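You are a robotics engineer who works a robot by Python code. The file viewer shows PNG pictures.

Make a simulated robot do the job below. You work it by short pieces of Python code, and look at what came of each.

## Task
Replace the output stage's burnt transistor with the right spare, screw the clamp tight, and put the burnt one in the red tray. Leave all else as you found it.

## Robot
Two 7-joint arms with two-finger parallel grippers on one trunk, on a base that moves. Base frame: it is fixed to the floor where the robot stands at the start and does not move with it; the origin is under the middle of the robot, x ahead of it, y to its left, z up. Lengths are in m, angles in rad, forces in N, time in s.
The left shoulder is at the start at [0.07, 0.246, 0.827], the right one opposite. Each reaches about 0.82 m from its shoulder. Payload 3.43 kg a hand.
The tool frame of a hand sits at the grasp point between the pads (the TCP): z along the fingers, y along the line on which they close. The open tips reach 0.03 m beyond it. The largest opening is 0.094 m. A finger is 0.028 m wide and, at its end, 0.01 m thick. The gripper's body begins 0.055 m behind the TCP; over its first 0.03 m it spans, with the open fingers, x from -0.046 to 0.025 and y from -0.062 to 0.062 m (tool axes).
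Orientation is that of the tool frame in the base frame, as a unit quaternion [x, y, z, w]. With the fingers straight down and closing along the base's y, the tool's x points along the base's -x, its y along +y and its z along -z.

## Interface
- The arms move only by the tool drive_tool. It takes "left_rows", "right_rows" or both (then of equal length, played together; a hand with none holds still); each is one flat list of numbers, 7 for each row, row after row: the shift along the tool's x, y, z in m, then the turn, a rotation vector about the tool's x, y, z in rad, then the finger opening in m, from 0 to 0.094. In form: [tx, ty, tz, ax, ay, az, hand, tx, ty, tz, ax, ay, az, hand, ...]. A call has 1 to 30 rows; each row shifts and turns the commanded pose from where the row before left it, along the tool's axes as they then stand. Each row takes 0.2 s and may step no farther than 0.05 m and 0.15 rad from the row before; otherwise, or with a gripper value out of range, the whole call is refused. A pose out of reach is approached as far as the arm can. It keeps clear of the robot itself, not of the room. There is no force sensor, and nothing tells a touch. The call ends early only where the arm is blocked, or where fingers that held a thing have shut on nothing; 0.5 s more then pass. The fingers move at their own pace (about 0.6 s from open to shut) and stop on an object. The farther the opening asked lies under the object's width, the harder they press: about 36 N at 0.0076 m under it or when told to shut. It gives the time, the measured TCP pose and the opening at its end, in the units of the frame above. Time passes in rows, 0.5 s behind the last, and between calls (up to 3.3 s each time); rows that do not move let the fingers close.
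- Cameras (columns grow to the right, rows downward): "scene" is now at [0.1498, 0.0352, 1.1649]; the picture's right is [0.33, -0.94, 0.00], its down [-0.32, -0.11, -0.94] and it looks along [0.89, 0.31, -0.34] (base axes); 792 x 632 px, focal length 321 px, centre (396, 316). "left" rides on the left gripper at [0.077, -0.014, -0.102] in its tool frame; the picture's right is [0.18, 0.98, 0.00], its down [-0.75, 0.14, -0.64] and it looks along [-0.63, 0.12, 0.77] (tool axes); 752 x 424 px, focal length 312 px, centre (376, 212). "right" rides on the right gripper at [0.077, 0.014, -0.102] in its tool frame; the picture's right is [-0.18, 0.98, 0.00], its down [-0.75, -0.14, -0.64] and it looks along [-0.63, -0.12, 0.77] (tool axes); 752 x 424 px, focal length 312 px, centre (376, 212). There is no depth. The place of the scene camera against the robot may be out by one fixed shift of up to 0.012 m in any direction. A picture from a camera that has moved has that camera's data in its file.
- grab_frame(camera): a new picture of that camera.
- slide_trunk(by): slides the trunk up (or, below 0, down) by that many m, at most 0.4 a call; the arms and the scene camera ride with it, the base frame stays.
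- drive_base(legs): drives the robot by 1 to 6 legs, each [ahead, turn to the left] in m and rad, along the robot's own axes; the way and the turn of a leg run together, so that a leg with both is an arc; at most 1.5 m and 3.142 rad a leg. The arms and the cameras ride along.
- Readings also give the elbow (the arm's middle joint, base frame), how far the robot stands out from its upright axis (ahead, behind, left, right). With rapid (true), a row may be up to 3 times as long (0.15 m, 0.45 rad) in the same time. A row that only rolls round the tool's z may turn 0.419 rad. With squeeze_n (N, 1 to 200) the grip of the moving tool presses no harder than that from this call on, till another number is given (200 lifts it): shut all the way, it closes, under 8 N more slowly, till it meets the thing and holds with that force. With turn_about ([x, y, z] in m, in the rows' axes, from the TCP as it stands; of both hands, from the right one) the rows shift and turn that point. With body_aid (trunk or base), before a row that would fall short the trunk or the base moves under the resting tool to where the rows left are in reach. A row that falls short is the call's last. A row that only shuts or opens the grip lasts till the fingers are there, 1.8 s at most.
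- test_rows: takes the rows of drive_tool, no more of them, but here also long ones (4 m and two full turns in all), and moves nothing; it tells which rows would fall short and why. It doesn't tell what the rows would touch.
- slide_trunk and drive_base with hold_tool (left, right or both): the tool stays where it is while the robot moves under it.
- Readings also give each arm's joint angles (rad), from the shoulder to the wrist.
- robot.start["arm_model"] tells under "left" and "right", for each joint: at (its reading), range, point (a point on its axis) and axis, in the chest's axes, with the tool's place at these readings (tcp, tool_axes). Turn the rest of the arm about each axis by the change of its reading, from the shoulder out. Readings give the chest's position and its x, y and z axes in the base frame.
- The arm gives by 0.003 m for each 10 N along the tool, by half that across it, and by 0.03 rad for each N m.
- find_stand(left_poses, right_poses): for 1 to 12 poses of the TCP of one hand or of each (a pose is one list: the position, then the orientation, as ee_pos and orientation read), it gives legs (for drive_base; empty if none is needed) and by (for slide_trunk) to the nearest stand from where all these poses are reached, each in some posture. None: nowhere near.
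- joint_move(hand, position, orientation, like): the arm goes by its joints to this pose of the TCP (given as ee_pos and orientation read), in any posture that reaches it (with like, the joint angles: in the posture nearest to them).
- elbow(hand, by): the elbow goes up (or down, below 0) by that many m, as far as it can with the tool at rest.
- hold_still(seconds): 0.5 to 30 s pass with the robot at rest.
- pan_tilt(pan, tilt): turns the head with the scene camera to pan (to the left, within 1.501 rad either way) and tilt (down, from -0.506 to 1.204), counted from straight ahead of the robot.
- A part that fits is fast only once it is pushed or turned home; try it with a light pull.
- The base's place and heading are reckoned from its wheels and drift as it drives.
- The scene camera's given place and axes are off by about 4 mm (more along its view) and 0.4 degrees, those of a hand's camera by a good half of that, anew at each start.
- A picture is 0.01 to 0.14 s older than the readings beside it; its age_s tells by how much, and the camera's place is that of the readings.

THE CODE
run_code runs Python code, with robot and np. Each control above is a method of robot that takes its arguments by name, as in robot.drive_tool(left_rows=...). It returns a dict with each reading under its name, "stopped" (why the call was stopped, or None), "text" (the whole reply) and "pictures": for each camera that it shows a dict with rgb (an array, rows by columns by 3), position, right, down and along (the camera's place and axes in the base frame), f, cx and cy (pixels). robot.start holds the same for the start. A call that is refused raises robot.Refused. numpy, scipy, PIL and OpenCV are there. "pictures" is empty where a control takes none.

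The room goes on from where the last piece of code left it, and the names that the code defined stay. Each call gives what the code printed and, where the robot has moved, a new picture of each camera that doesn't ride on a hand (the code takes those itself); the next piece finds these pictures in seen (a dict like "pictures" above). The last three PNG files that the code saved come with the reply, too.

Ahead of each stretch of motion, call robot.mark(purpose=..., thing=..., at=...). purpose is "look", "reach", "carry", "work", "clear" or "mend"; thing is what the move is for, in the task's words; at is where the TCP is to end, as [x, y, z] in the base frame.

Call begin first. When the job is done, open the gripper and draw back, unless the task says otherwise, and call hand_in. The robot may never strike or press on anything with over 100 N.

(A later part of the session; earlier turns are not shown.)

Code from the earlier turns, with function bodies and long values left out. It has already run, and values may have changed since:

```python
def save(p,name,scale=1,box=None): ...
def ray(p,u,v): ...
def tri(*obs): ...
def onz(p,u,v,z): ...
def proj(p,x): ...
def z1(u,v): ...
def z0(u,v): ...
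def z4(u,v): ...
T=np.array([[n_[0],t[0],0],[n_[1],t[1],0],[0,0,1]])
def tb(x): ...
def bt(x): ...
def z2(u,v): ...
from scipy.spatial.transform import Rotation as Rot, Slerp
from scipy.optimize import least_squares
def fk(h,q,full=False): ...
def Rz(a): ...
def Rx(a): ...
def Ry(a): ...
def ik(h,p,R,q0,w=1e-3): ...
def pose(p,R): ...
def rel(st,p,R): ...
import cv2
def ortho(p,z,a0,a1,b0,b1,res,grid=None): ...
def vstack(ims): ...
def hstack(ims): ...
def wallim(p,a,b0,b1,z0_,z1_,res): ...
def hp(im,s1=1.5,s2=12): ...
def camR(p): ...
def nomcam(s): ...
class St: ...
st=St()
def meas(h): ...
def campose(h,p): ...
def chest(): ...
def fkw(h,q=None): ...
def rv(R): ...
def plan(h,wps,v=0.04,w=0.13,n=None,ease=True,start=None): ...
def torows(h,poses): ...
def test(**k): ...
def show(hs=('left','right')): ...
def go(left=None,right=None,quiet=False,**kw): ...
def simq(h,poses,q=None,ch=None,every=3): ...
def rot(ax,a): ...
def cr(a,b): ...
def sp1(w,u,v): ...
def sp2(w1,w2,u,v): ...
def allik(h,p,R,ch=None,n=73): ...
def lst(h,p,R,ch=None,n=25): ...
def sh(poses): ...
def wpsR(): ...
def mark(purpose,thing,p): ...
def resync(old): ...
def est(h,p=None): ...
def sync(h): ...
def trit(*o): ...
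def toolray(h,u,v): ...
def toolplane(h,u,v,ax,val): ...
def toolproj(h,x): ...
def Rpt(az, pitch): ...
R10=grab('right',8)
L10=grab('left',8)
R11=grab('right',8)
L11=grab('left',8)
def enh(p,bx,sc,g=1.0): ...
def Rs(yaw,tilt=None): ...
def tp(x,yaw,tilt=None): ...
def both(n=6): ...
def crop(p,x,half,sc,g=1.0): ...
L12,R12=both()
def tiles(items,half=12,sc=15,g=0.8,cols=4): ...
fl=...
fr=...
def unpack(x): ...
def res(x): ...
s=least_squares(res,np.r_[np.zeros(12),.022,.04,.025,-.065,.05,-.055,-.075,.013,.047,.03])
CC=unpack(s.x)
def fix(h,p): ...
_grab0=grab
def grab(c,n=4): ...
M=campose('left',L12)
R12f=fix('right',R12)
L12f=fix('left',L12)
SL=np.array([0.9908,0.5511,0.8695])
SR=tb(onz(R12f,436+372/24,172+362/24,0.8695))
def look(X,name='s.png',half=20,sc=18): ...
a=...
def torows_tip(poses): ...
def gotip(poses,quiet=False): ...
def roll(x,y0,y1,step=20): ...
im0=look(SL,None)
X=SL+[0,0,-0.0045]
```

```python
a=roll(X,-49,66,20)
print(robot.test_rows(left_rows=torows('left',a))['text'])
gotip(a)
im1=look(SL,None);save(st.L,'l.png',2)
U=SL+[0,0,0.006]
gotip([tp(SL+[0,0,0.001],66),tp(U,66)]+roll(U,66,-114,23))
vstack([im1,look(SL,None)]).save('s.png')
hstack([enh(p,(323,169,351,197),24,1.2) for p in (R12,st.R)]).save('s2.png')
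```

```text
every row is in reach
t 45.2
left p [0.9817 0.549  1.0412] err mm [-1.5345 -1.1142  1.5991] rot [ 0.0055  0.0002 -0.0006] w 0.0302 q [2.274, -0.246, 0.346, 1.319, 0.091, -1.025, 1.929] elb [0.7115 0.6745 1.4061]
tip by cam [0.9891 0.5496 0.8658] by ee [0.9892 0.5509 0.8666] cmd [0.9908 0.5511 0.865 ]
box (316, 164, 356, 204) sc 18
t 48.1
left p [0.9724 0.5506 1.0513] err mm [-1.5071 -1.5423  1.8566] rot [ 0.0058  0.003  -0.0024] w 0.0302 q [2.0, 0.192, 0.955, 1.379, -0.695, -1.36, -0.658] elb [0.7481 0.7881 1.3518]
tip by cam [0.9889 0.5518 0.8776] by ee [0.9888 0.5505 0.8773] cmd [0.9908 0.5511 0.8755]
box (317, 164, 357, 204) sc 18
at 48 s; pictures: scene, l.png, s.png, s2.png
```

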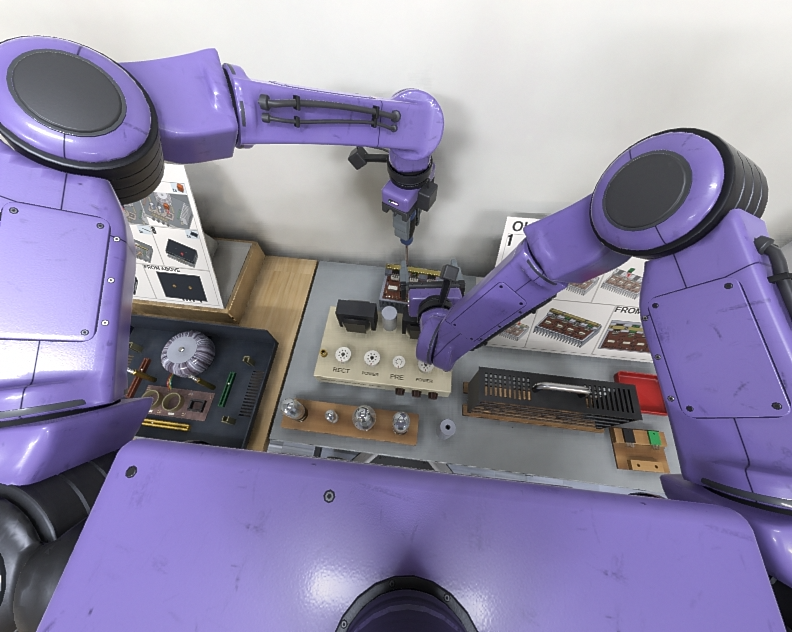

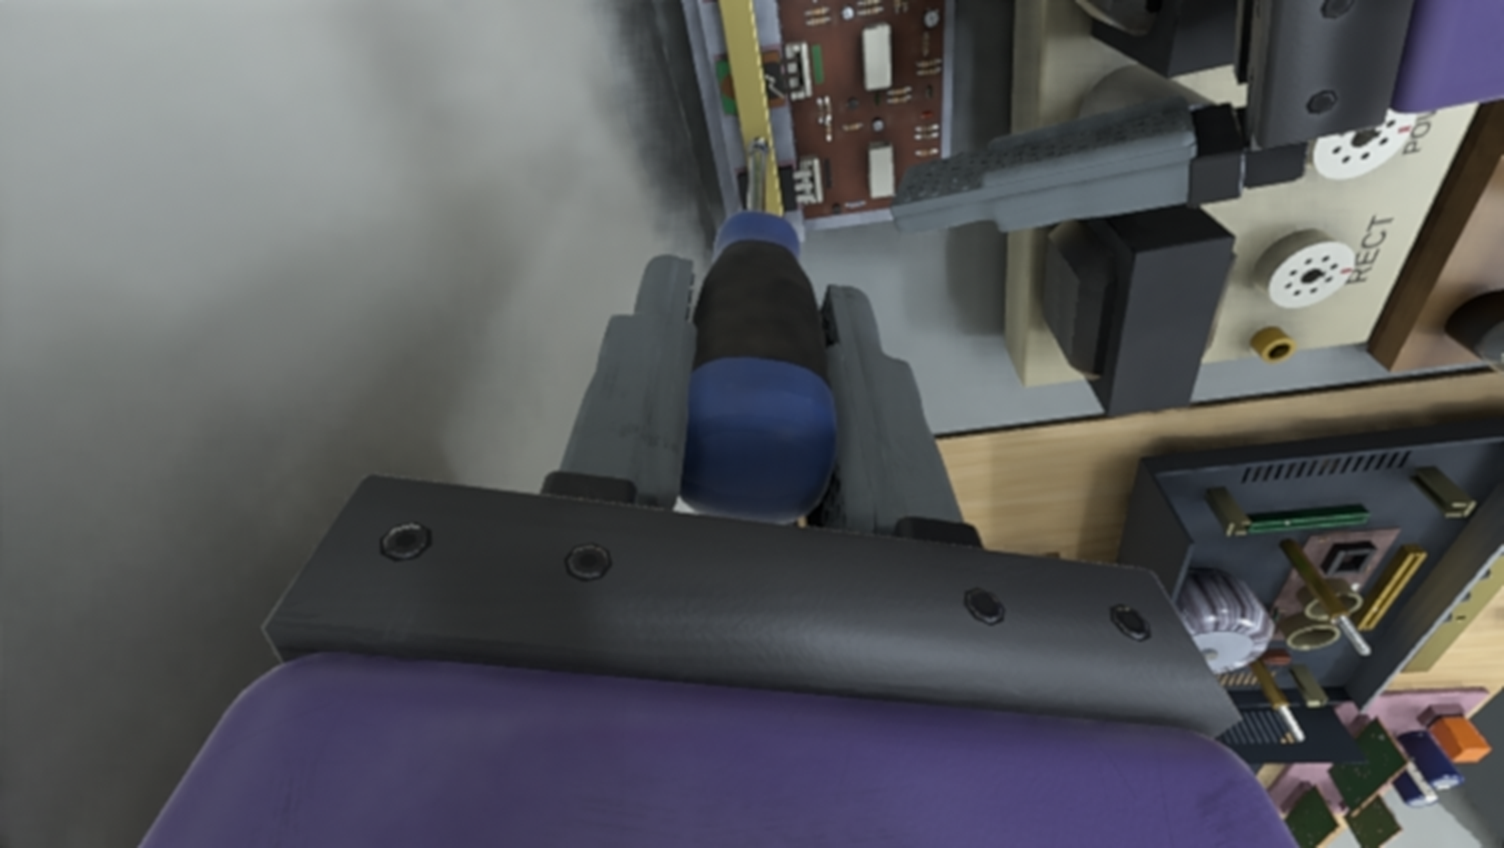

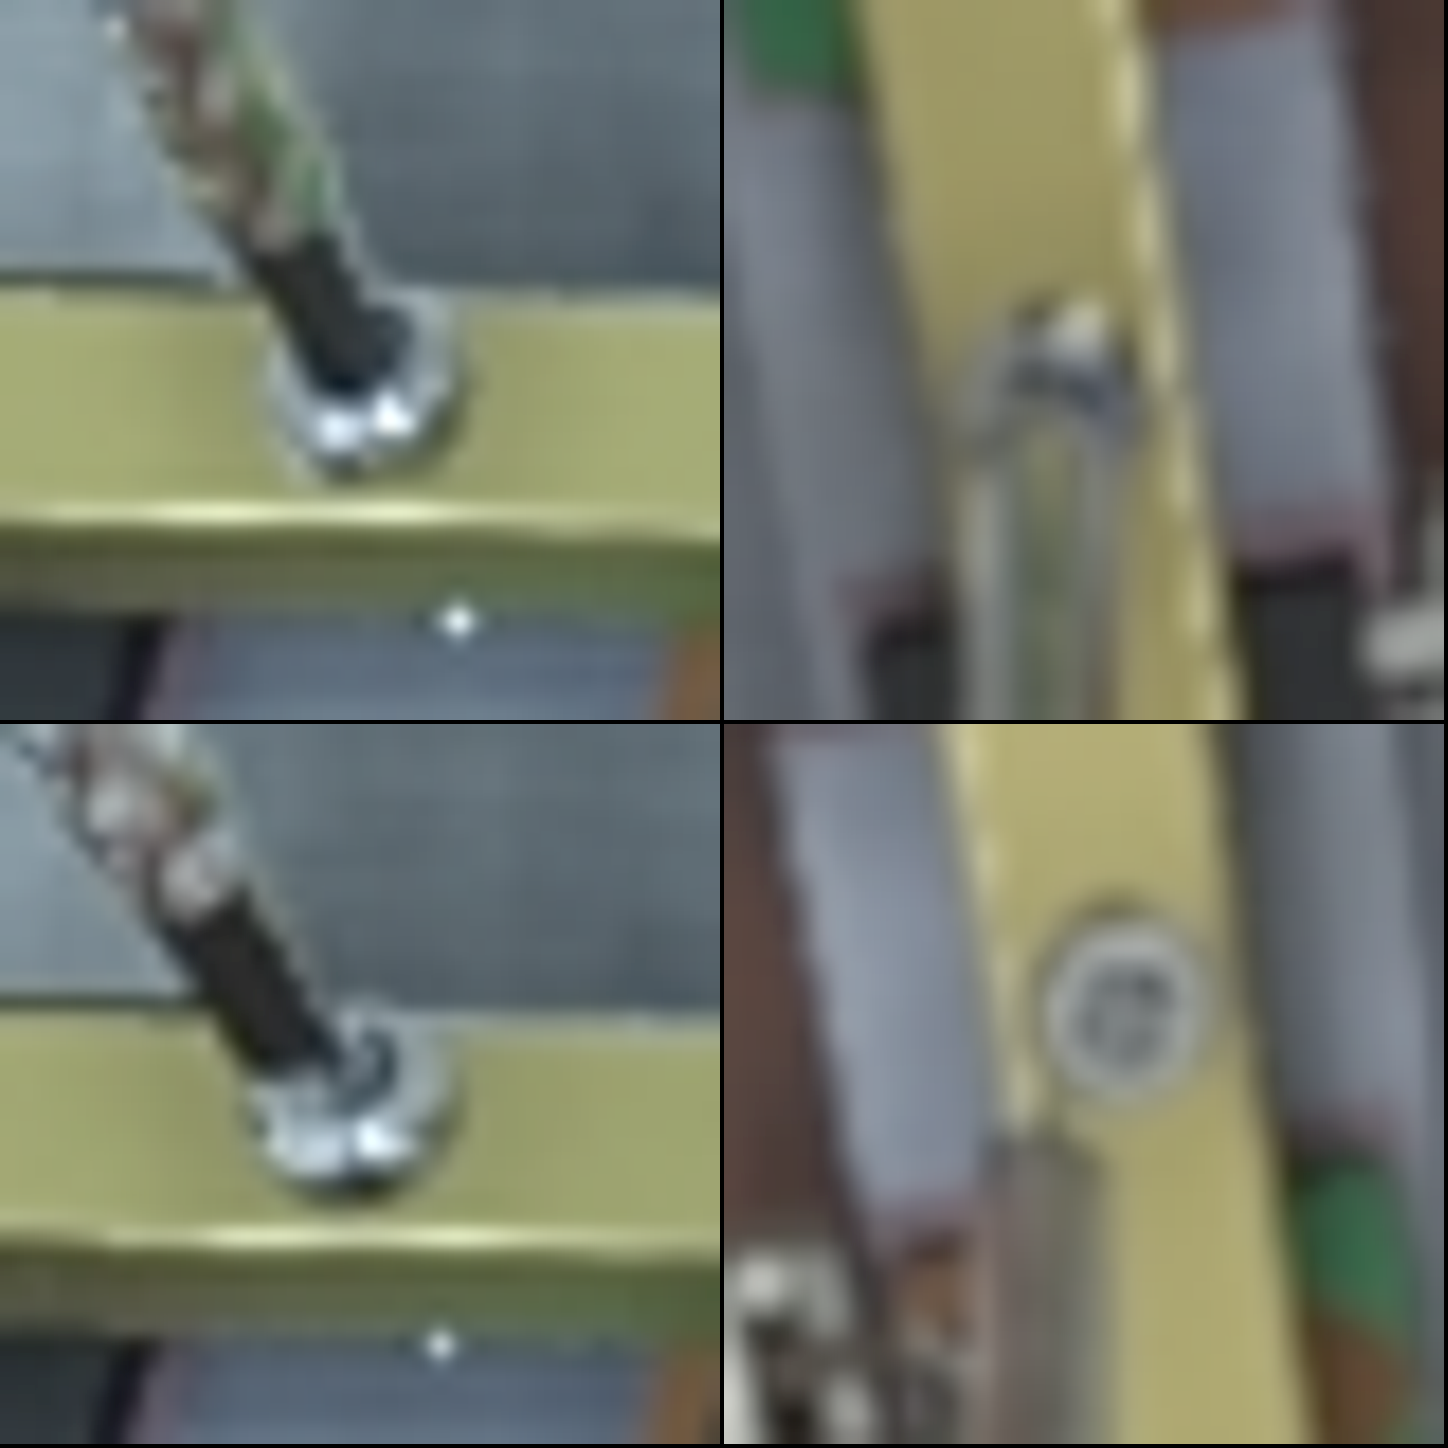

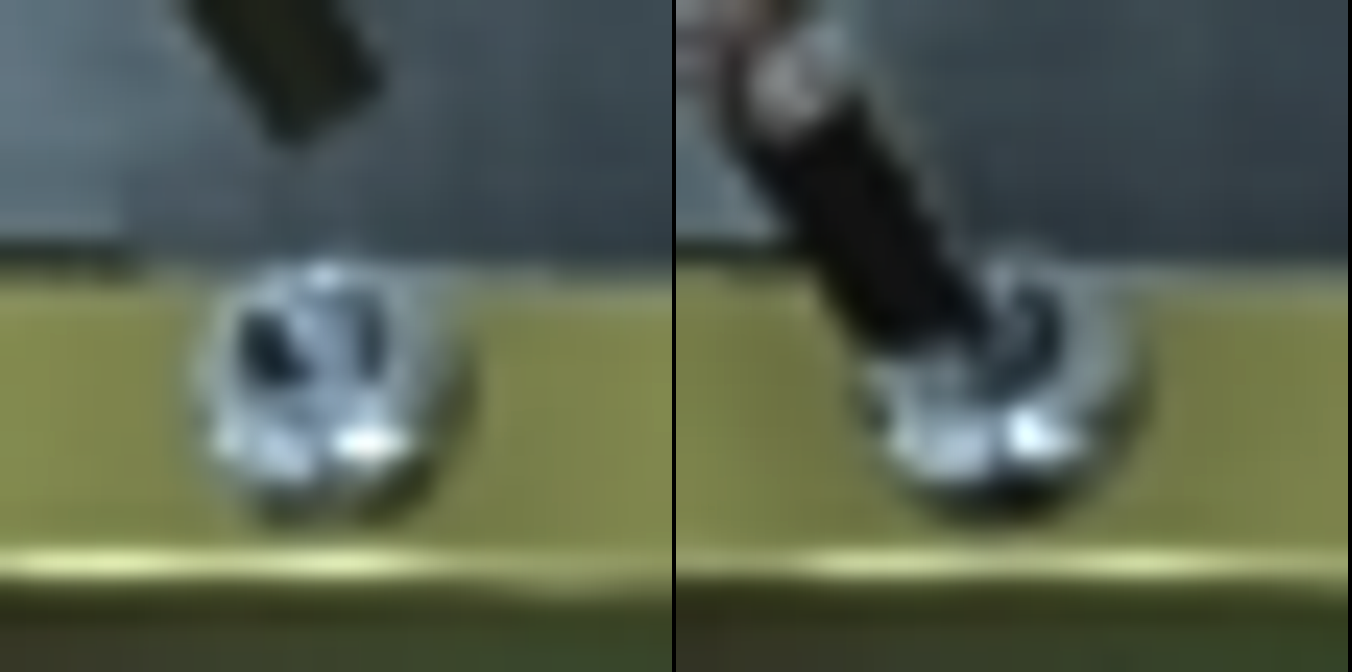

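```python
L13,R13=st.L,st.R
xs,e1=trit((R13,336.1,183.4),(L13,383.3,68.1));xt,e2=trit((R13,333.5,183.6),(L13,378.9,71.6))
print(xs,e1,xt,e2,xs-xt);M=L13['tool'];print(M[1].T@(xt-M[0]))
def blue(p):
    a=p['rgb'].astype('f4');return (a[...,2]-a[...,0])/(a.sum(-1)+20)
def neck(p):
    b=blue(p);w=np.clip((b-0.08)/0.12,0,1)
    s=w[100:121,350:410];prof=w[112:119,350:410].mean(0);u=(prof*(np.arange(350,410)+.5)).sum()/prof.sum()
    v=112-w[98:112,372:388].mean(1).sum()
    pr=w[195:225,335:425].mean(0);ub=(pr*(np.arange(335,425)+.5)).sum()/pr.sum();vb=190-w[170:190,370:390].mean(1).sum()
    return np.array([u,v,ub,vb])
for p in (L10,L11,L12,L13): print(neck(p))
hstack([enh(p,(345,55,415,135),10,0.7) for p in (L12,L13)]).save('s.png')
```

```text
[0.9916 0.5518 0.8686] [0.08 0.08] [0.9873 0.5515 0.8744] [0.01 0.01] [ 0.0044  0.0003 -0.0058]
[-0.0001  0.0031  0.1779]
[378.8888 106.1433 379.1343 180.231 ]
[378.2925 105.5551 379.1737 180.1582]
[378.5544 106.8857 379.2908 182.0297]
[375.5147 109.203  378.9234 183.0745]
at 48 s; pictures: s.png
```

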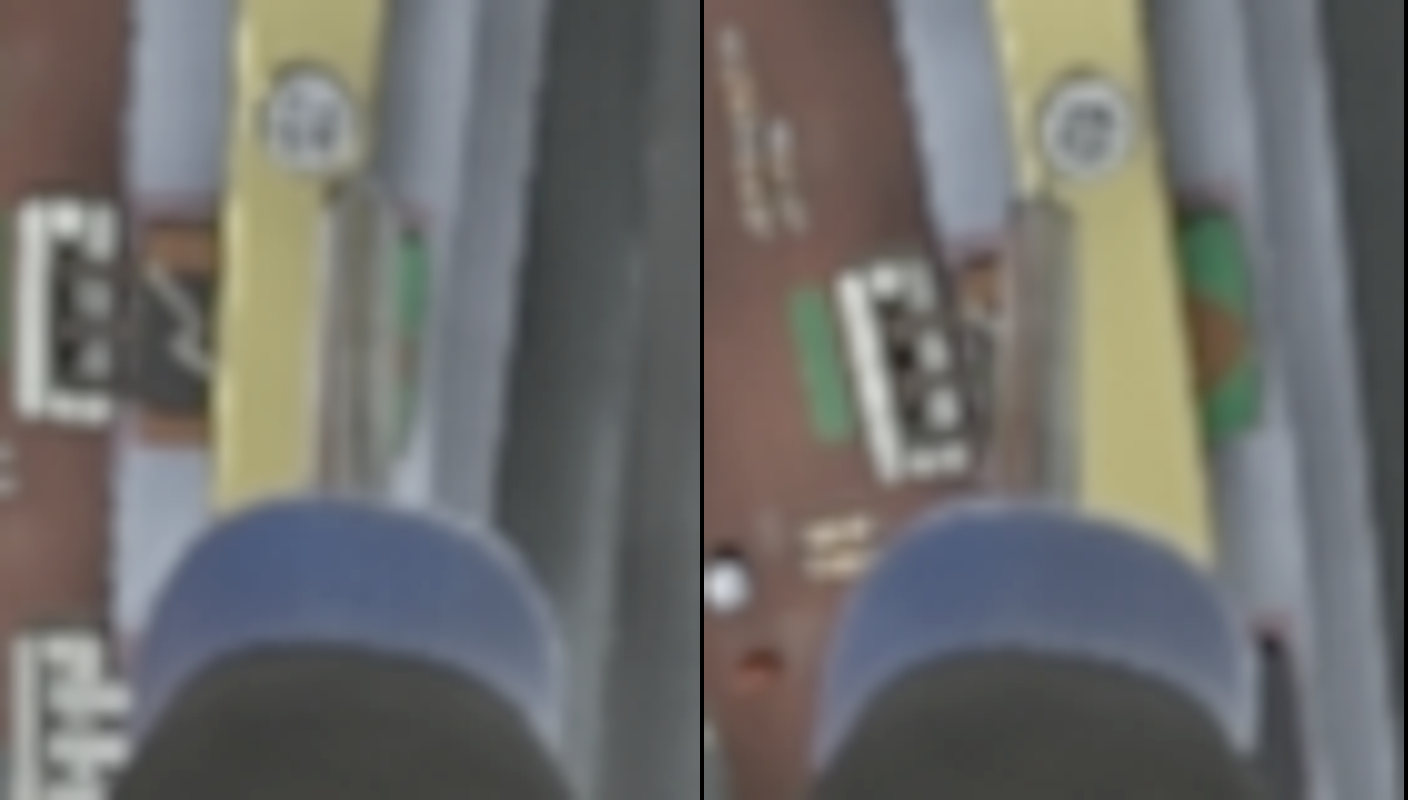

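```python
from scipy.ndimage import map_coordinates as mc
def yel(p):
    a=p['rgb'].astype('f4');return ((a[...,0]+a[...,1])/2-a[...,2])/(a.mean(-1)+25)
def projn(p,X):
    d=np.asarray(X)@T.T-p['position'];z=d@p['along'];return np.stack([p['cx']+p['f']*(d@p['right'])/z,p['cy']+p['f']*(d@p['down'])/z],-1)
def samp(im,uv): return mc(im,[uv[...,1]-.5,uv[...,0]-.5],order=1)
def findhead(p,X,rng=0.003):
    Y=yel(p);th=np.linspace(0,2*np.pi,24,endpoint=False);c=np.stack([np.cos(th),np.sin(th),0*th],-1)
    g=np.arange(-rng,rng+1e-6,0.0001);A,B=np.meshgrid(g,g,indexing='ij');C=np.array(X)+[0,0,-0.0018]+np.stack([A,B,0*A],-1)
    d=samp(Y,projn(p,C[...,None,:]+c*0.005))-samp(Y,projn(p,C[...,None,:]+c*0.0031))
    s=np.clip(d,0,None).mean(-1);i=np.unravel_index(s.argmax(),s.shape)
    return C[i]+[0,0,0.0018],s.max()
def neckshift(p,ref=None):
    ref=ref or L12
    V,U_=np.mgrid[113:131,364:397].astype('f4');arc=119.3+((U_-378.5)/20)**2*9;m=np.abs(V-arc)<4.5
    def f(q,du,dv):
        a=q['rgb'].astype('f4');x=samp((a[...,2]-a[...,0])/(a.sum(-1)+20),np.stack([U_[m]+du,V[m]+dv],-1));return (x-x.mean())/x.std()
    a=p['rgb'].astype('f4');im=(a[...,2]-a[...,0])/(a.sum(-1)+20);r0=f(ref,0,0);best=(-1,)
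    for du in np.arange(-6,6,.1):
        for dv in np.arange(-4,4,.1):
            x=samp(im,np.stack([U_[m]+du,V[m]+dv],-1));c=((x-x.mean())/x.std()*r0).mean()
            if c>best[0]: best=(c,du,dv)
    return np.array(best)
def findtipR(p,x0,axis,rng=0.006):
    # dark 12 mm tip in the observer's picture; returns apex at x0's height
    G=np.log(p['rgb'].astype('f4').mean(-1)+15);vd=x0-tb(p['position']);sd=np.cross(vd,axis);sd/=np.linalg.norm(sd)
    ins=np.array([-axis*l+sd*w for l in np.linspace(0.002,0.009,6) for w in (-.001,0,.001)])
    sid=np.array([-axis*l+sd*w for l in np.linspace(0.003,0.009,5) for w in (-.0033,.0033)])
    top=np.array([-axis*l+sd*w for l in (0.0118,0.013,0.0145) for w in (-.001,0,.001)])
    g=np.arange(-rng,rng+1e-6,0.00015);A,B=np.meshgrid(g,g,indexing='ij');C=(x0+np.stack([A,B,0*A],-1))[...,None,:]
    f=lambda o:samp(G,projn(p,C+o)).mean(-1)
    s=0.5*f(sid)+0.5*f(top)-f(ins);i=np.unravel_index(s.argmax(),s.shape);return C[i][0],s.max()
L12f['tool']=campose('left',L12)
def ctoolplane(h,u,v,ax,val):
    o,M=CC[h];d=M@np.array([(u-376)/312.2,(v-212)/312.2,1]);return o+d*(val-o[ax])/d[ax]
def measure(l,r,Sx):
    h,s=findhead(l,Sx);ns=neckshift(l);tip=ctoolplane('left',381.1+1.44*ns[1],71.6+1.44*ns[2],2,0.1747)
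    t,R=l['tool'];x=t+R@tip;xr,s2=findtipR(r,x,R[:,2])
    print('head',h,round(s,2),'neck',ns.round(2),'tip',tip,'| off L',((x-h)*1000).round(1),'off R',((xr-Sx)*1000).round(1),round(s2,2))
    return tip,x-h,xr-Sx
measure(L12f,R12f,SL);measure(L13,R13,SL);print(neckshift(L10),neckshift(L11))
```

```text
head [0.991  0.5507 0.8695] 0.21 neck [ 1. -0.  0.] tip [0.0011 0.0047 0.1747] | off L [ 3.9 -1.2  6.5] off R [ 5.4 -0.8  6.5] 0.72
head [0.9918 0.5517 0.8695] 0.21 neck [ 0.99 -0.    0.9 ] tip [0.0001 0.005  0.1747] | off L [-3.  -0.8  8.1] off R [-4.7 -0.4  8.1] 0.98
[0.9859 0.4    0.1   ] [0.9956 1.     0.1   ]
at 48 s; pictures: none, as the robot has not moved
```

```python
def cproj(h,X):
    o,M=CC[h];c=(np.asarray(X)-o)@M;return np.array([376,212])+312.2*c[...,:2]/c[...,2:]
def findshaft(p,tx):
    a=p['rgb'].astype('f4');a=a/(a.sum(-1,keepdims=True)+60);Lg=np.log(p['rgb'].astype('f4').mean(-1)+15)
    G=np.sqrt((np.gradient(a,axis=1)**2).sum(-1)+0.01*np.gradient(Lg,axis=1)**2)**0.6
    zs=np.linspace(0.108,0.158,20);ys=np.arange(-0.004,0.009,0.0001);sc=[]
    for y in ys:
        f=(zs+0.015)/(0.1747+0.015);X=np.stack([tx*f,y*f,zs],-1);uv=cproj('left',X);r=np.abs(cproj('left',X+CC['left'][1][:,0]*0.0029)-uv)[:,:1]*[1,0]
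        sc.append(samp(G,uv+r).mean()+samp(G,uv-r).mean())
    return ys[int(np.argmax(sc))],max(sc)
def measure(l,r,Sx):
    h,s=findhead(l,Sx);t,R=l['tool']
    xr,s2=findtipR(r,t+R@st.tip,R[:,2])
    y,s3=findshaft(l,st.tip[0]);tip=np.array([st.tip[0],y,st.tip[2]]);x=t+R@tip
    nl=np.cross(x-tb(l['position']),[0,0,1]);nl/=np.linalg.norm(nl);nr=np.cross(xr-tb(r['position']),[0,0,1]);nr/=np.linalg.norm(nr)
    off=np.linalg.solve(np.array([nl[:2],nr[:2]]),[nl@(x-h),nr@(xr-Sx)])
    off=np.r_[off,(x-h)[2]];tip2=R.T@(h+off-t)
    print('head',h,round(s,2),'tip',tip2,round(s3,2),'| off L',((x-h)*1000).round(1),'off R',((xr-Sx)*1000).round(1),round(s2,2),'=>',(off*1000).round(1))
    return tip2,off
measure(L12f,R12f,SL);measure(L13,R13,SL);print(findshaft(L10,.001),findshaft(L11,.001))
```

```text
head [0.991  0.5507 0.8695] 0.21 tip [-0.0045 -0.0017  0.1748] 0.25 | off L [-4.7  0.3  5.9] off R [ 5.5 -0.7  6.5] 0.72 => [-3.4 -5.5  5.9]
head [0.9918 0.5517 0.8695] 0.21 tip [-0.0003  0.0033  0.1747] 0.22 | off L [-4.8  1.   8. ] off R [-4.7 -0.5  8.1] 0.99 => [-4.7 -0.5  8. ]
(np.float64(0.004799999999999985), np.float32(0.2502666)) (np.float64(-0.0026000000000000025), np.float32(0.22779043))
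at 48 s; pictures: none, as the robot has not moved
```

```python
def findshaft(p,tx,rng=0.0018):
    a=p['rgb'].astype('f4');a=a/(a.sum(-1,keepdims=True)+60);Lg=np.log(p['rgb'].astype('f4').mean(-1)+15)
    G=np.sqrt((np.gradient(a,axis=1)**2).sum(-1)+0.01*np.gradient(Lg,axis=1)**2)**0.6
    zs=np.linspace(0.108,0.158,20);ys=st.tip[1]+np.arange(-rng,rng,0.0001);sc=[]
    for y in ys:
        f=(zs+0.015)/(0.1747+0.015);X=np.stack([tx*f,y*f,zs],-1);uv=cproj('left',X);r=np.abs(cproj('left',X+CC['left'][1][:,0]*0.0029)-uv)[:,:1]*[1,0]
        sc.append(samp(G,uv+r).mean()+samp(G,uv-r).mean())
    return ys[int(np.argmax(sc))],max(sc)
def rebase(Sx,tip,off):
    st.tip=tip;R=st.cmd['left'][1];st.cmd['left']=(Sx+off-R@tip,R)
def stroke(Sx,y0,y1,y2,depth=0.0055,lift=0.005):
    X=Sx+[0,0,-depth];U=Sx+[0,0,lift]
    gotip([tp(Sx+[0,0,0.003],y0),tp(Sx+[0,0,0.0],y0),tp(Sx+[0,0,-0.003],y0),tp(X,y0)]+roll(X,y0,y1,20),quiet=True)
    i1=look(Sx,None,sc=12);st.Lend,st.Rend=st.L,st.R;show(['left'])
    gotip([tp(Sx+[0,0,0.0],y1),tp(U,y1)]+(roll(U,y1,y2,23) if y2!=y1 else []),quiet=True)
    i2=look(Sx,None,sc=12);show(['left'])
    return vstack([i1,i2])
tip,off=measure(L13,R13,SL);rebase(SL,tip,off)
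hist=[R12f,R13]
stroke(SL,-114,78,-102).save('s.png');hist.append(st.R)
tip,off=measure(st.L,st.R,SL)
hstack([enh(p,(323,169,351,204),16,1.0) for p in hist[-3:]]).save('s2.png')
```

```text
head [0.9918 0.5517 0.8695] 0.21 tip [-0.0001  0.0034  0.1747] 0.21 | off L [-4.5  0.9  8. ] off R [-4.7 -0.5  8.1] 0.99 => [-4.4 -0.3  8. ]
tip by cam [0.991  0.5501 0.8686] by ee [0.9917 0.55   0.8667] cmd [0.9908 0.5511 0.864 ]
box (318, 165, 358, 205) sc 12
left p [0.9829 0.5485 1.0412] err mm [ 0.998  -1.8233  2.6965] rot [ 0.0044  0.0008 -0.0024] w 0.0302 q [2.262, -0.237, 0.353, 1.309, 0.075, -1.035, 2.147] elb [0.7154 0.6793 1.403 ]
tip by cam [0.9907 0.5533 0.8741] by ee [0.992  0.5515 0.8746] cmd [0.9908 0.5511 0.8745]
box (316, 165, 356, 205) sc 12
left p [0.9773 0.5517 1.0487] err mm [ 2.0221 -0.1548  0.1655] rot [0.0025 0.005  0.0048] w 0.0302 q [1.969, 0.195, 0.981, 1.349, -0.71, -1.384, -0.442] elb [0.7506 0.7883 1.3449]
head [0.9901 0.5526 0.8695] 0.19 tip [-0.0008  0.0044  0.1747] 0.27 | off L [1.2 0.6 4.6] off R [2.  0.1 4.6] 0.85 => [ 1.4 -0.3  4.6]
at 54 s; pictures: scene, s.png, s2.png
```

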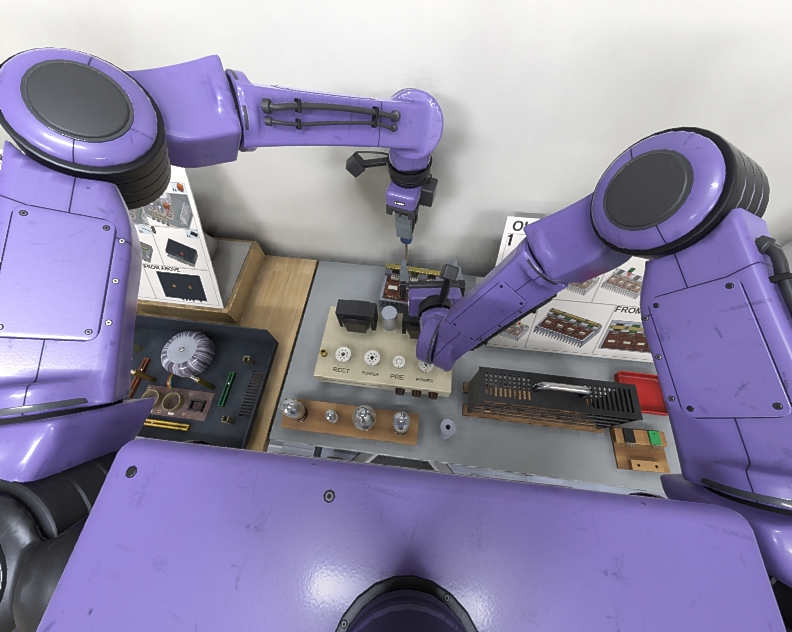

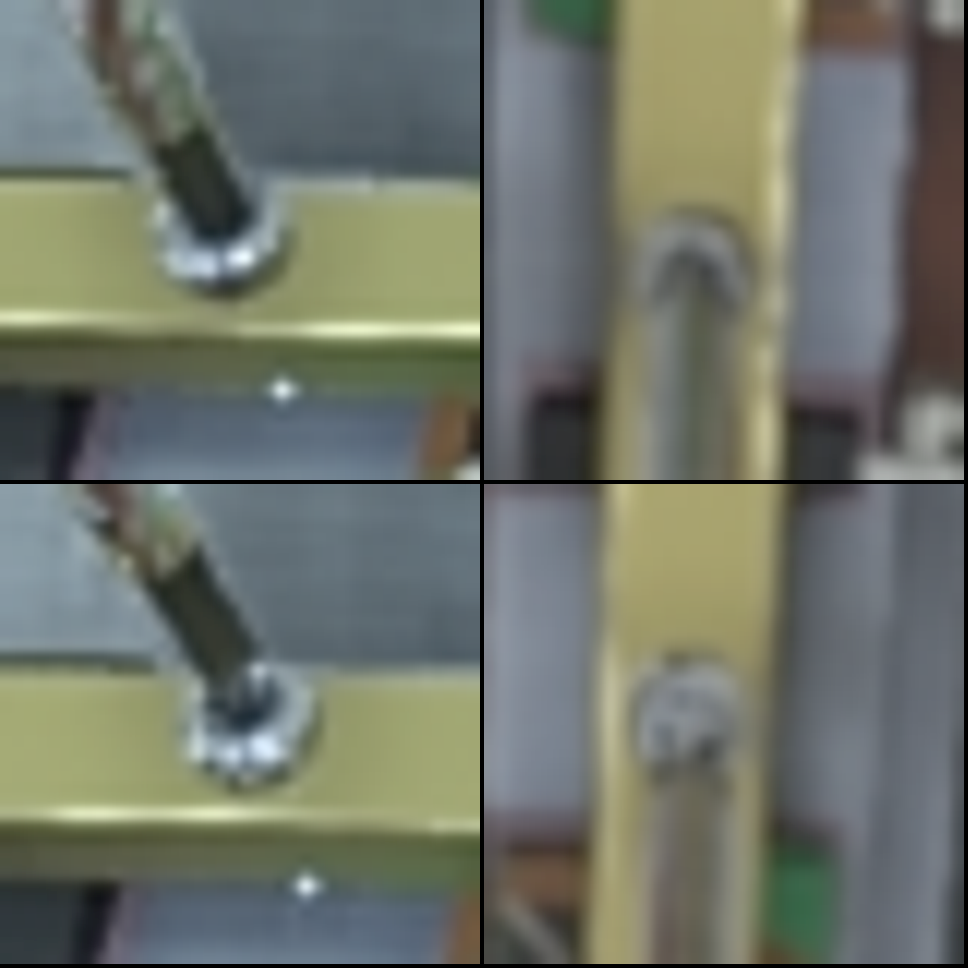

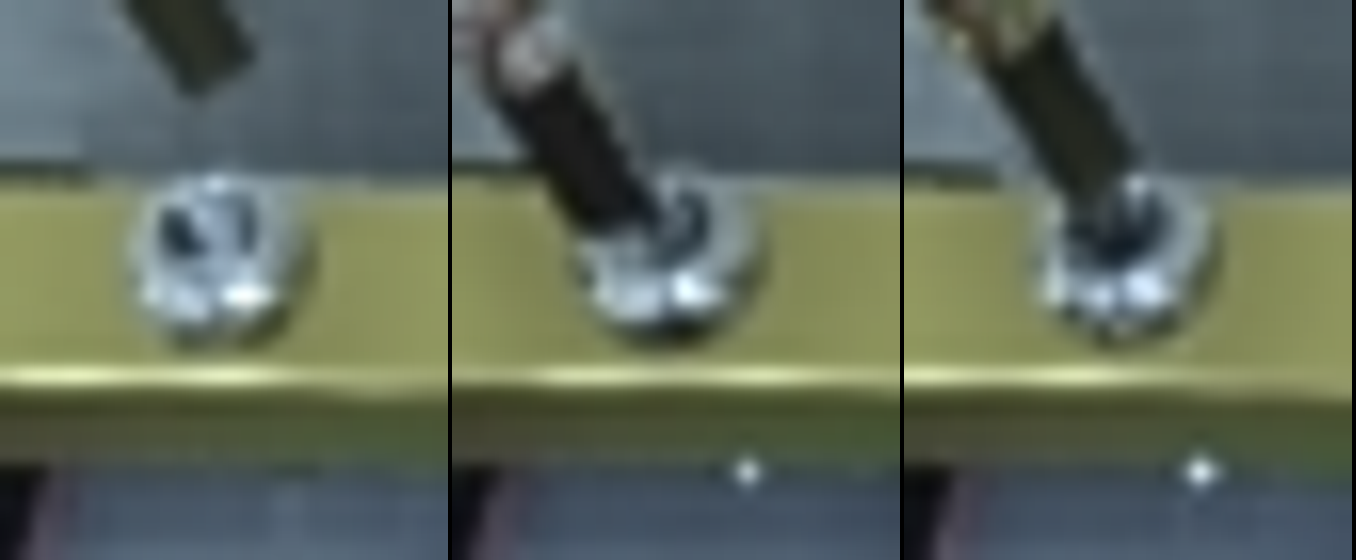

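```python
SL0=SL.copy();SR0=SR.copy()
SL=SL0+[0,0,0.0007]
ims=[]
for k in range(2):
    assert np.abs(off[:2]).max()<0.005
    tip=(tip+st.tip)/2;tip[2]=0.1747
    rebase(SL,tip,off-[0,0,0.0007 if k==0 else 0])
    ims.append(stroke(SL,-102,78,-102));hist.append(st.R)
    SL=SL+[0,0,0.00035]
    tip,off=measure(st.L,st.R,SL)
hstack(ims).save('s.png')
hstack([enh(p,(323,169,351,204),11,1.0) for p in hist[-5:]]).save('s2.png')
```

```text
tip by cam [0.9902 0.5511 0.867 ] by ee [0.9915 0.5494 0.867 ] cmd [0.9908 0.5511 0.8647]
box (316, 165, 356, 205) sc 12
left p [0.9854 0.5487 1.0416] err mm [ 3.0427 -1.1382  2.3655] rot [-0.0031  0.0133 -0.0054] w 0.0302 q [2.251, -0.22, 0.368, 1.299, 0.063, -1.052, 2.152] elb [0.7158 0.6801 1.4024]
tip by cam [0.9917 0.5522 0.8753] by ee [0.9914 0.5529 0.8758] cmd [0.9908 0.5511 0.8752]
box (316, 165, 356, 205) sc 12
left p [0.976  0.5533 1.0499] err mm [1.2015 0.9912 0.6902] rot [0.004  0.0036 0.0048] w 0.0302 q [1.974, 0.202, 0.983, 1.363, -0.716, -1.382, -0.436] elb [0.7512 0.7898 1.3469]
head [0.9925 0.5521 0.8706] 0.19 tip [-0.0018  0.0033  0.1747] 0.24 | off L [-2.1  0.3  4.7] off R [0.3 0.  4.7] 0.9 => [-1.7 -1.1  4.7]
tip by cam [0.9901 0.5505 0.8667] by ee [0.9911 0.5502 0.8669] cmd [0.9908 0.5511 0.8651]
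box (316, 164, 356, 204) sc 12
left p [0.9837 0.5486 1.0415] err mm [ 1.8499 -0.6241  1.9473] rot [-0.0019  0.0091  0.0046] w 0.0302 q [2.25, -0.208, 0.384, 1.3, 0.04, -1.056, 2.176] elb [0.7185 0.6859 1.4031]
tip by cam [0.9931 0.5521 0.8749] by ee [0.9922 0.5528 0.876 ] cmd [0.9908 0.5511 0.8756]
box (316, 165, 356, 205) sc 12
left p [0.9785 0.5537 1.0502] err mm [3.256  0.7368 0.6084] rot [0.0053 0.0108 0.0004] w 0.0302 q [1.97, 0.195, 0.979, 1.342, -0.698, -1.391, -0.452] elb [0.7488 0.7878 1.3466]
head [0.9927 0.5518 0.8709] 0.19 tip [-0.0014  0.0044  0.1747] 0.24 | off L [1.  0.2 4.1] off R [2.9 0.9 4. ] 1.06 => [ 1.1 -0.1  4.1]
at 66 s; pictures: scene, s.png, s2.png
```

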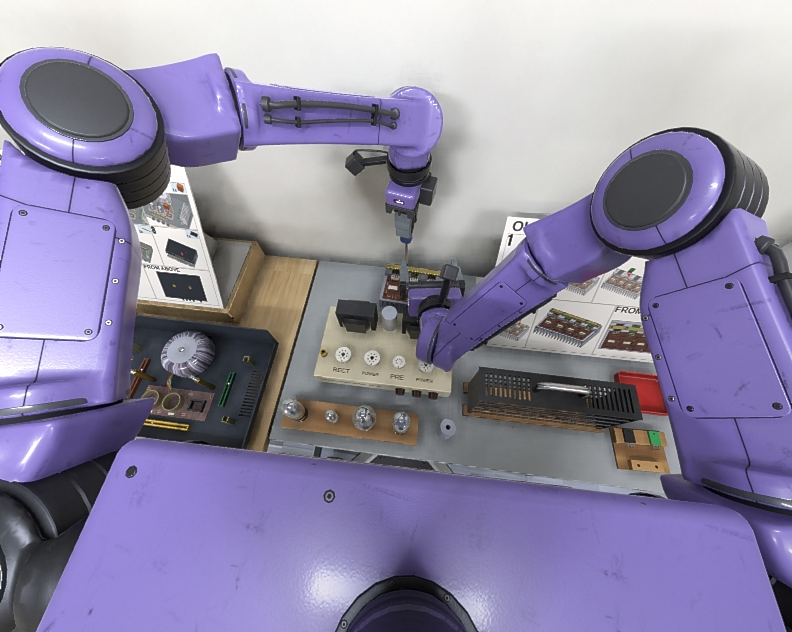

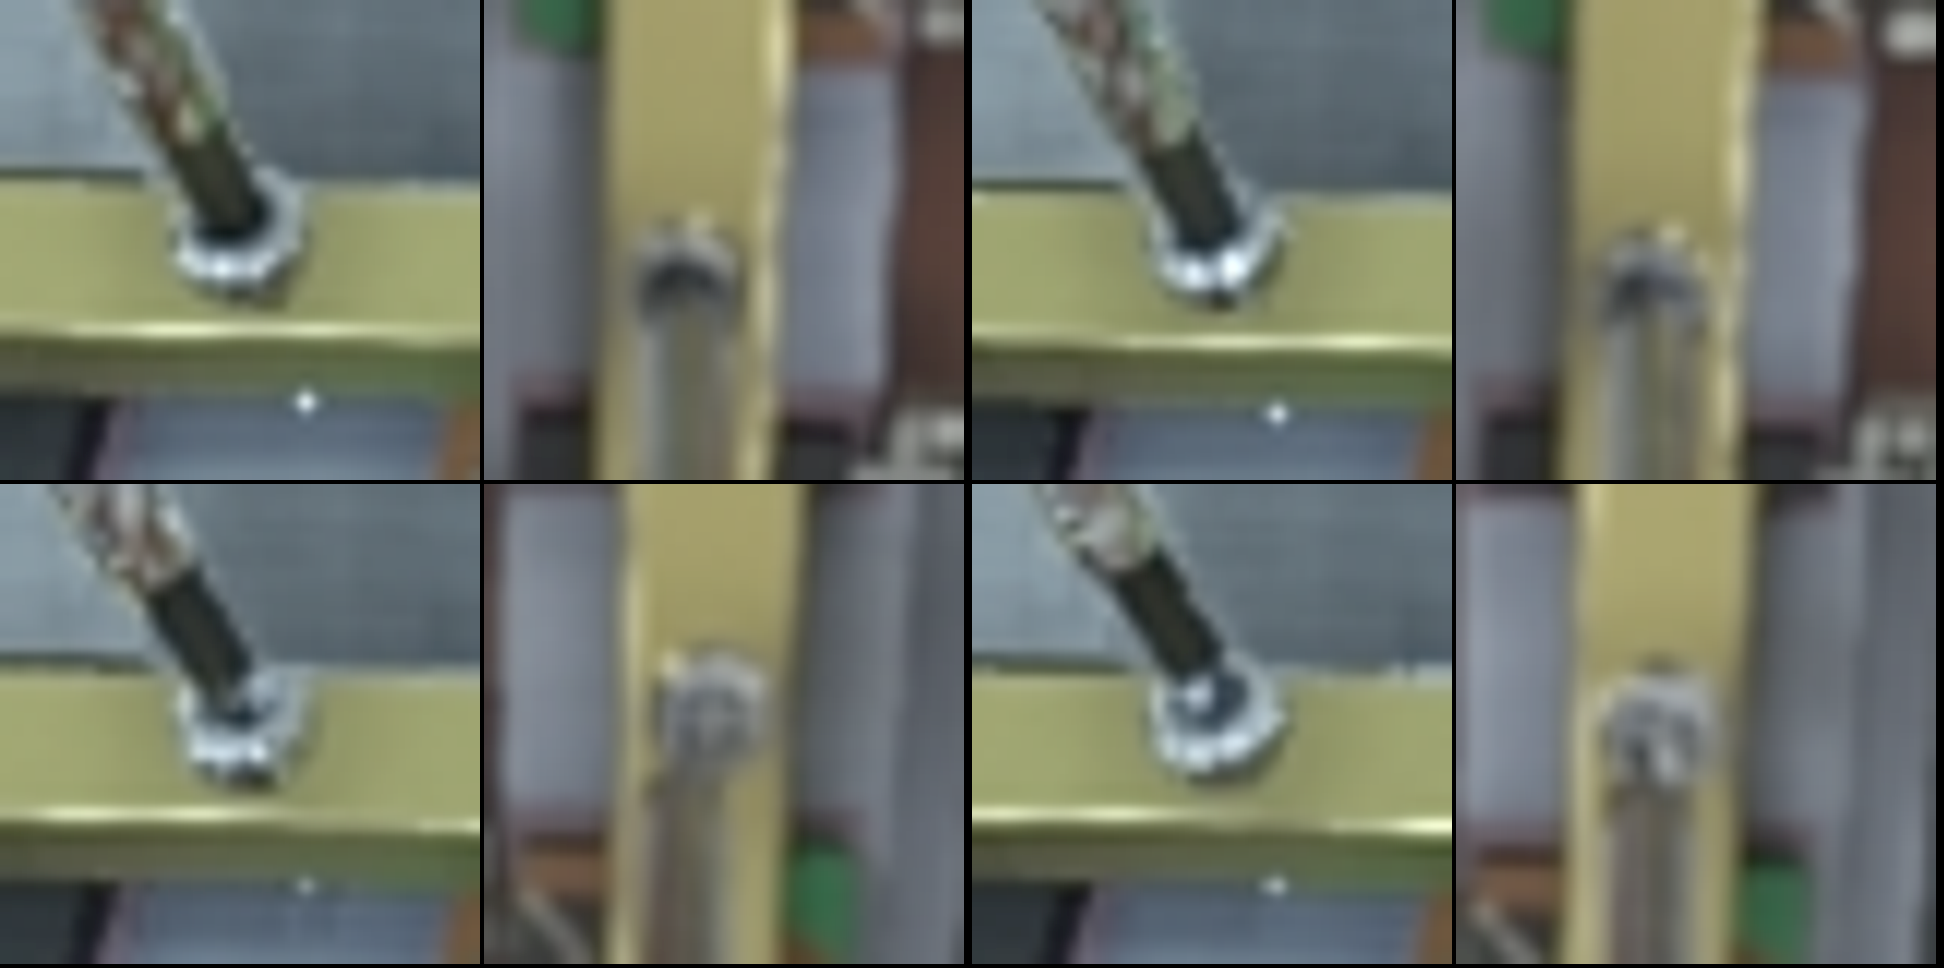

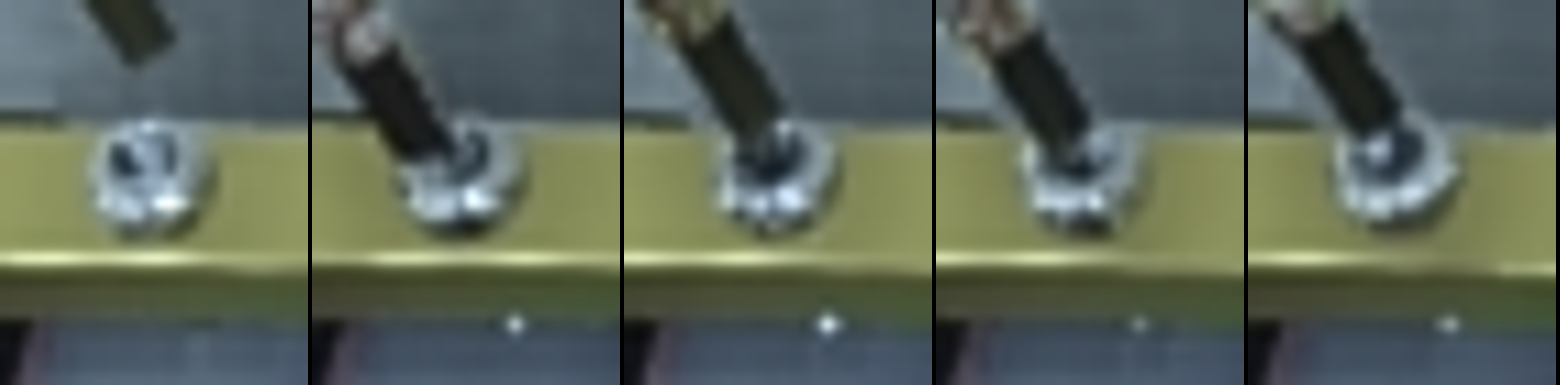

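```python
def barshift(r,ref=None,box=(352,176,432,232)):
    ref=ref or R12f
    f=lambda p:np.log(p['rgb'].astype('f4').mean(-1)+15)[box[1]:box[3],box[0]:box[2]]
    w=np.eye(2,3,dtype='f4');_,w=cv2.findTransformECC(f(ref),f(r),w,cv2.MOTION_TRANSLATION,(3,50,1e-5),None,3);return w[:,2]
def stab(r,ref=None):
    ref=ref or R12f;d=barshift(r,ref);q=dict(ref);q['rgb']=cv2.warpAffine(r['rgb'],np.float32([[1,0,-d[0]],[0,1,-d[1]]]),(752,424),flags=cv2.INTER_CUBIC);return q
def measure(l,r,Sx):
    r=stab(r);h,s=findhead(l,Sx);t,R=l['tool']
    xr,s2=findtipR(r,t+R@st.tip,R[:,2])
    y,s3=findshaft(l,st.tip[0]);tip=np.array([st.tip[0],y,st.tip[2]]);x=t+R@tip
    nl=np.cross(x-tb(l['position']),[0,0,1]);nl/=np.linalg.norm(nl);vd=xr-tb(r['position']);nr=np.cross(vd,[0,0,1]);nr/=np.linalg.norm(nr)
    off=np.linalg.solve(np.array([nl[:2],nr[:2]]),[nl@(x-h),nr@(xr-Sx)])
    off=np.r_[off,(x-h)[2]];hn=np.linalg.norm(vd[:2]);dzz=(((xr-Sx)-off)[:2]@vd[:2]/hn-0.0011)*(-vd[2]/hn)
    off[2]+=0.4*dzz;tip2=R.T@(h+off-t)
    print('head',h,round(s,2),'tip',tip2,round(s3,2),'| off L',((x-h)*1000).round(1),'off R',((xr-Sx)*1000).round(1),round(s2,2),'dz',round(dzz*1000,1),'=>',(off*1000).round(1))
    return tip2,off
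def look(X,name='s.png',half=20,sc=18):
    l,r=both();t=l['tool'];print('  tip cam',t[0]+t[1]@st.tip,'ee',l['ee'][0]+l['ee'][1]@st.tip,'cmd',st.cmd['left'][0]+st.cmd['left'][1]@st.tip,'rot',rv(t[1]@st.cmd['left'][1].T),'w',st.r['left_width'])
    c=proj(R12f,bt([X[0],X[1],0.8695]));u,v=int(round(c[0])),int(round(c[1]))
    im=hstack([enh(stab(r),(u-half,v-half,u+half,v+half),sc,0.8),enh(l,(381-half,72-half,381+half,72+half),sc,0.8)])
    if name: im.save(name)
    return im
def stroke(Sx,y0,y1,y2,depth=0.0055,lift=0.005):
    X=Sx+[0,0,-depth];U=Sx+[0,0,lift]
    gotip([tp(Sx+[0,0,0.002],y0),tp(Sx+[0,0,-0.0015],y0),tp(X,y0)]+roll(X,y0,y1,20),quiet=True)
    i1=look(Sx,None,sc=10);st.Lend,st.Rend=st.L,st.R
    gotip([tp(Sx+[0,0,0.0],y1),tp(U,y1)]+(roll(U,y1,y2,23) if y2!=y1 else []),quiet=True)
    i2=look(Sx,None,sc=10)
    return vstack([i1,i2])
def strokes(Sx,n,sgn=1,**kw):
    ims=[];y0,y1=(-102,78) if sgn>0 else (78,-102)
    for k in range(n):
        tip,off=measure(st.L,st.R,Sx);assert np.abs(off[:2]).max()<0.005
        rebase(Sx,(tip+st.tip)/2,off)
        ims.append(stroke(Sx,y0,y1,y0,**kw));hist.append(st.R)
        Sx[2]+=0.00035*sgn
    hstack(ims).save('s.png')
    c=proj(R12f,bt([Sx[0],Sx[1],0.8695]));u,v=int(round(c[0])),int(round(c[1]))
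    hstack([enh(stab(p),(u-11,v-18,u+11,v+18),10,1.0) for p in hist[:1]+hist[1:][-6:]]).save('s2.png');print(Sx)
strokes(SL,2)
```

```text
head [0.9927 0.5518 0.8709] 0.19 tip [-0.0003  0.0039  0.1752] 0.24 | off L [1.  0.2 4.1] off R [0.8 1.  4. ] 1.08 dz -1.4 => [0.8 1.1 3.5]
  tip cam [0.9917 0.5501 0.8707] ee [0.9917 0.5502 0.8698] cmd [0.9908 0.5511 0.8654] rot [ 0.0014 -0.0003  0.0018] w 0.0302
  tip cam [0.9913 0.5518 0.8773] ee [0.9927 0.5517 0.878 ] cmd [0.9908 0.5511 0.8759] rot [0.0034 0.0041 0.0062] w 0.0302
head [0.9916 0.5521 0.8712] 0.21 tip [-0.0016  0.0055  0.1774] 0.26 | off L [ 1.2 -0.6  6.1] off R [-2.2 -3.5  6. ] 0.99 dz -6.1 => [ 1.5 -1.5  3.7]
  tip cam [0.9929 0.5496 0.8655] ee [0.9936 0.5493 0.8669] cmd [0.9908 0.5511 0.8657] rot [-0.0067 -0.0061 -0.0031] w 0.0301
  tip cam [0.9923 0.5536 0.877 ] ee [0.9918 0.5522 0.8771] cmd [0.9908 0.5511 0.8762] rot [0.0036 0.0079 0.0043] w 0.0301
[0.9908 0.5511 0.8716]
at 77 s; pictures: scene, s.png, s2.png
```

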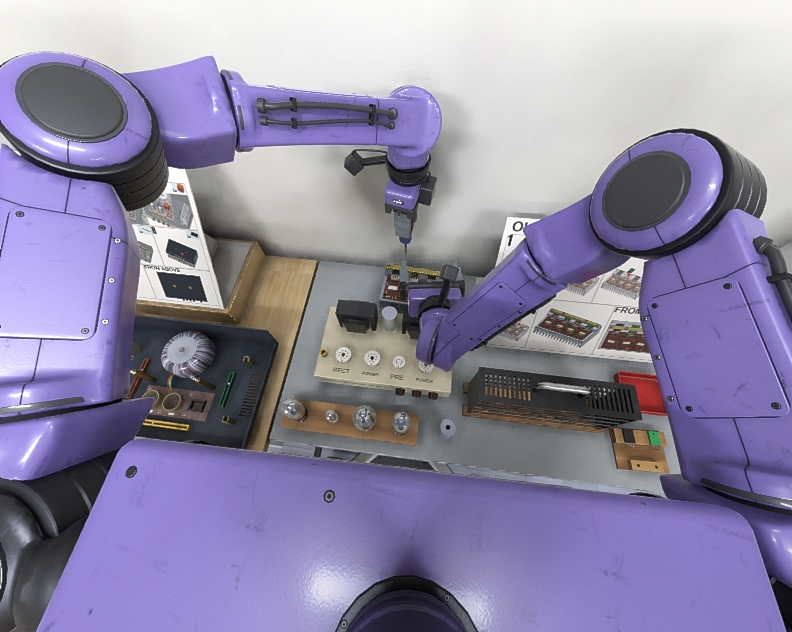

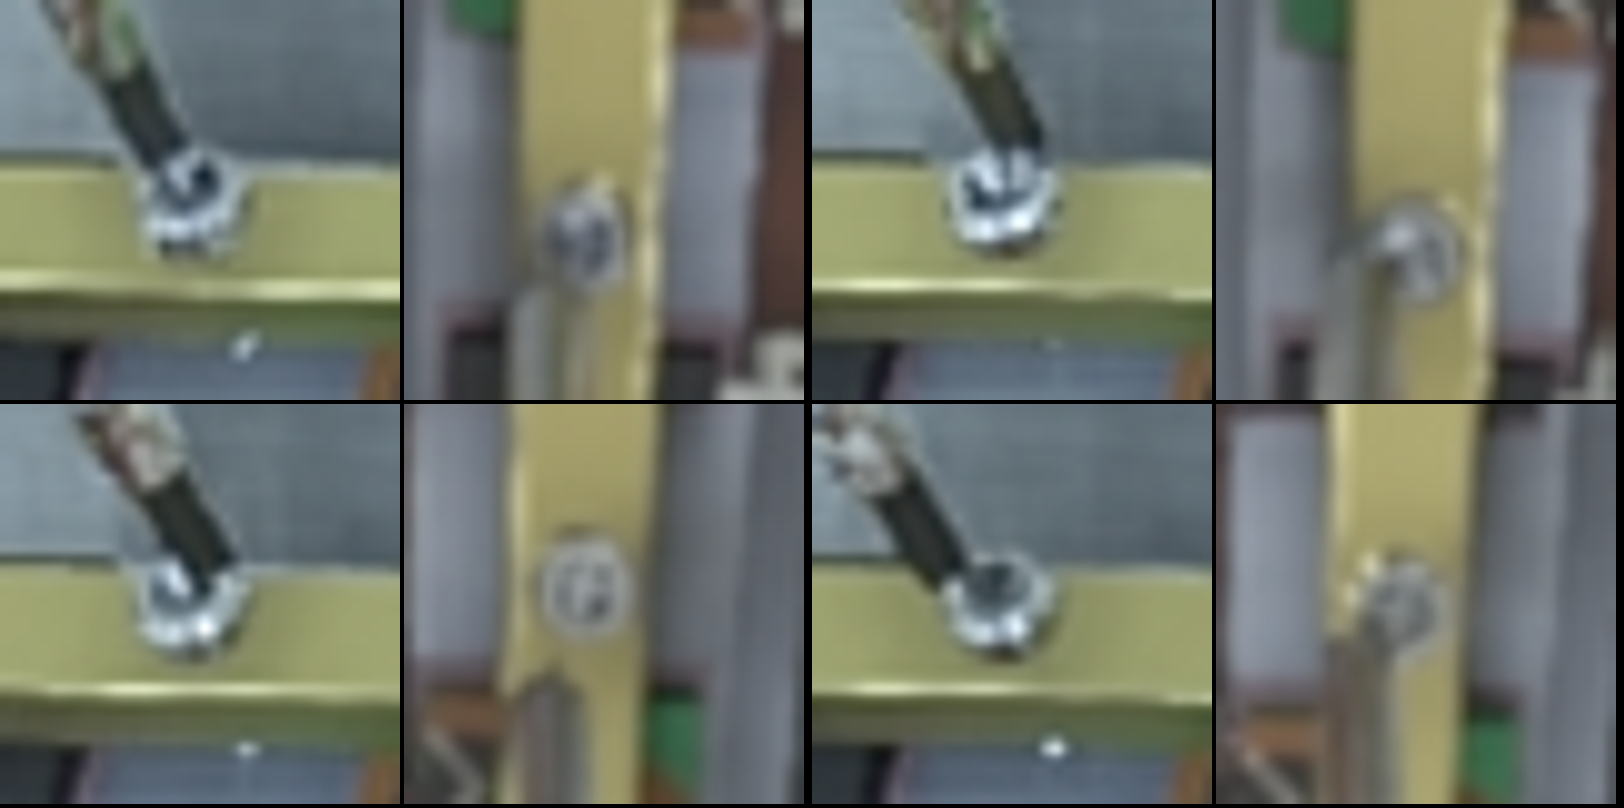

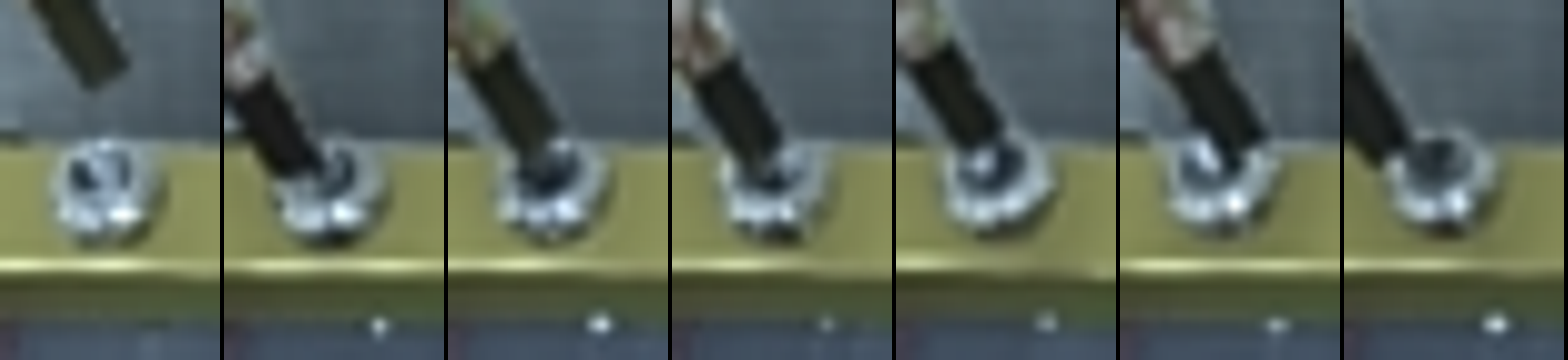

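```python
L14,R14=both(10)
hstack([enh(p,(320,50,440,270),5,0.7) for p in (L12,L13,L14)]).save('l.png')
hstack([enh(stab(R14),(316,160,356,200),18,0.8),enh(L14,(361,52,401,92),18,0.8)]).save('s.png')
hstack([enh(p,(200,0,360,200),5,0.7) for p in (hist[4],R14)]).save('r.png')
print(st.tip,[barshift(p).round(2) for p in hist]);show()
```

```text
[-0.0011  0.0046  0.1762] [array([-0., -0.], dtype=float32), array([-0.09, -0.19], dtype=float32), array([0.33, 0.11], dtype=float32), array([0.  , 0.12], dtype=float32), array([0.21, 0.27], dtype=float32), array([ 0.22, -0.13], dtype=float32), array([0.38, 0.1 ], dtype=float32)]
left p [0.9766 0.5543 1.0527] err mm [2.3821 1.143  0.9858] rot [-0.0003  0.0077  0.003 ] w 0.0301 q [1.958, 0.215, 1.009, 1.356, -0.723, -1.41, -0.428] elb [0.7533 0.7924 1.3417]
right p [0.9212 0.4966 0.9555] err mm [ 0.69   -1.168   0.5765] rot [ 0.0007 -0.0002  0.0025] w 0.0938 q [1.906, -0.147, 0.538, 1.939, -2.34, -1.62, 0.023] elb [0.764  0.3232 1.3202]
at 77 s; pictures: l.png, s.png, r.png
```

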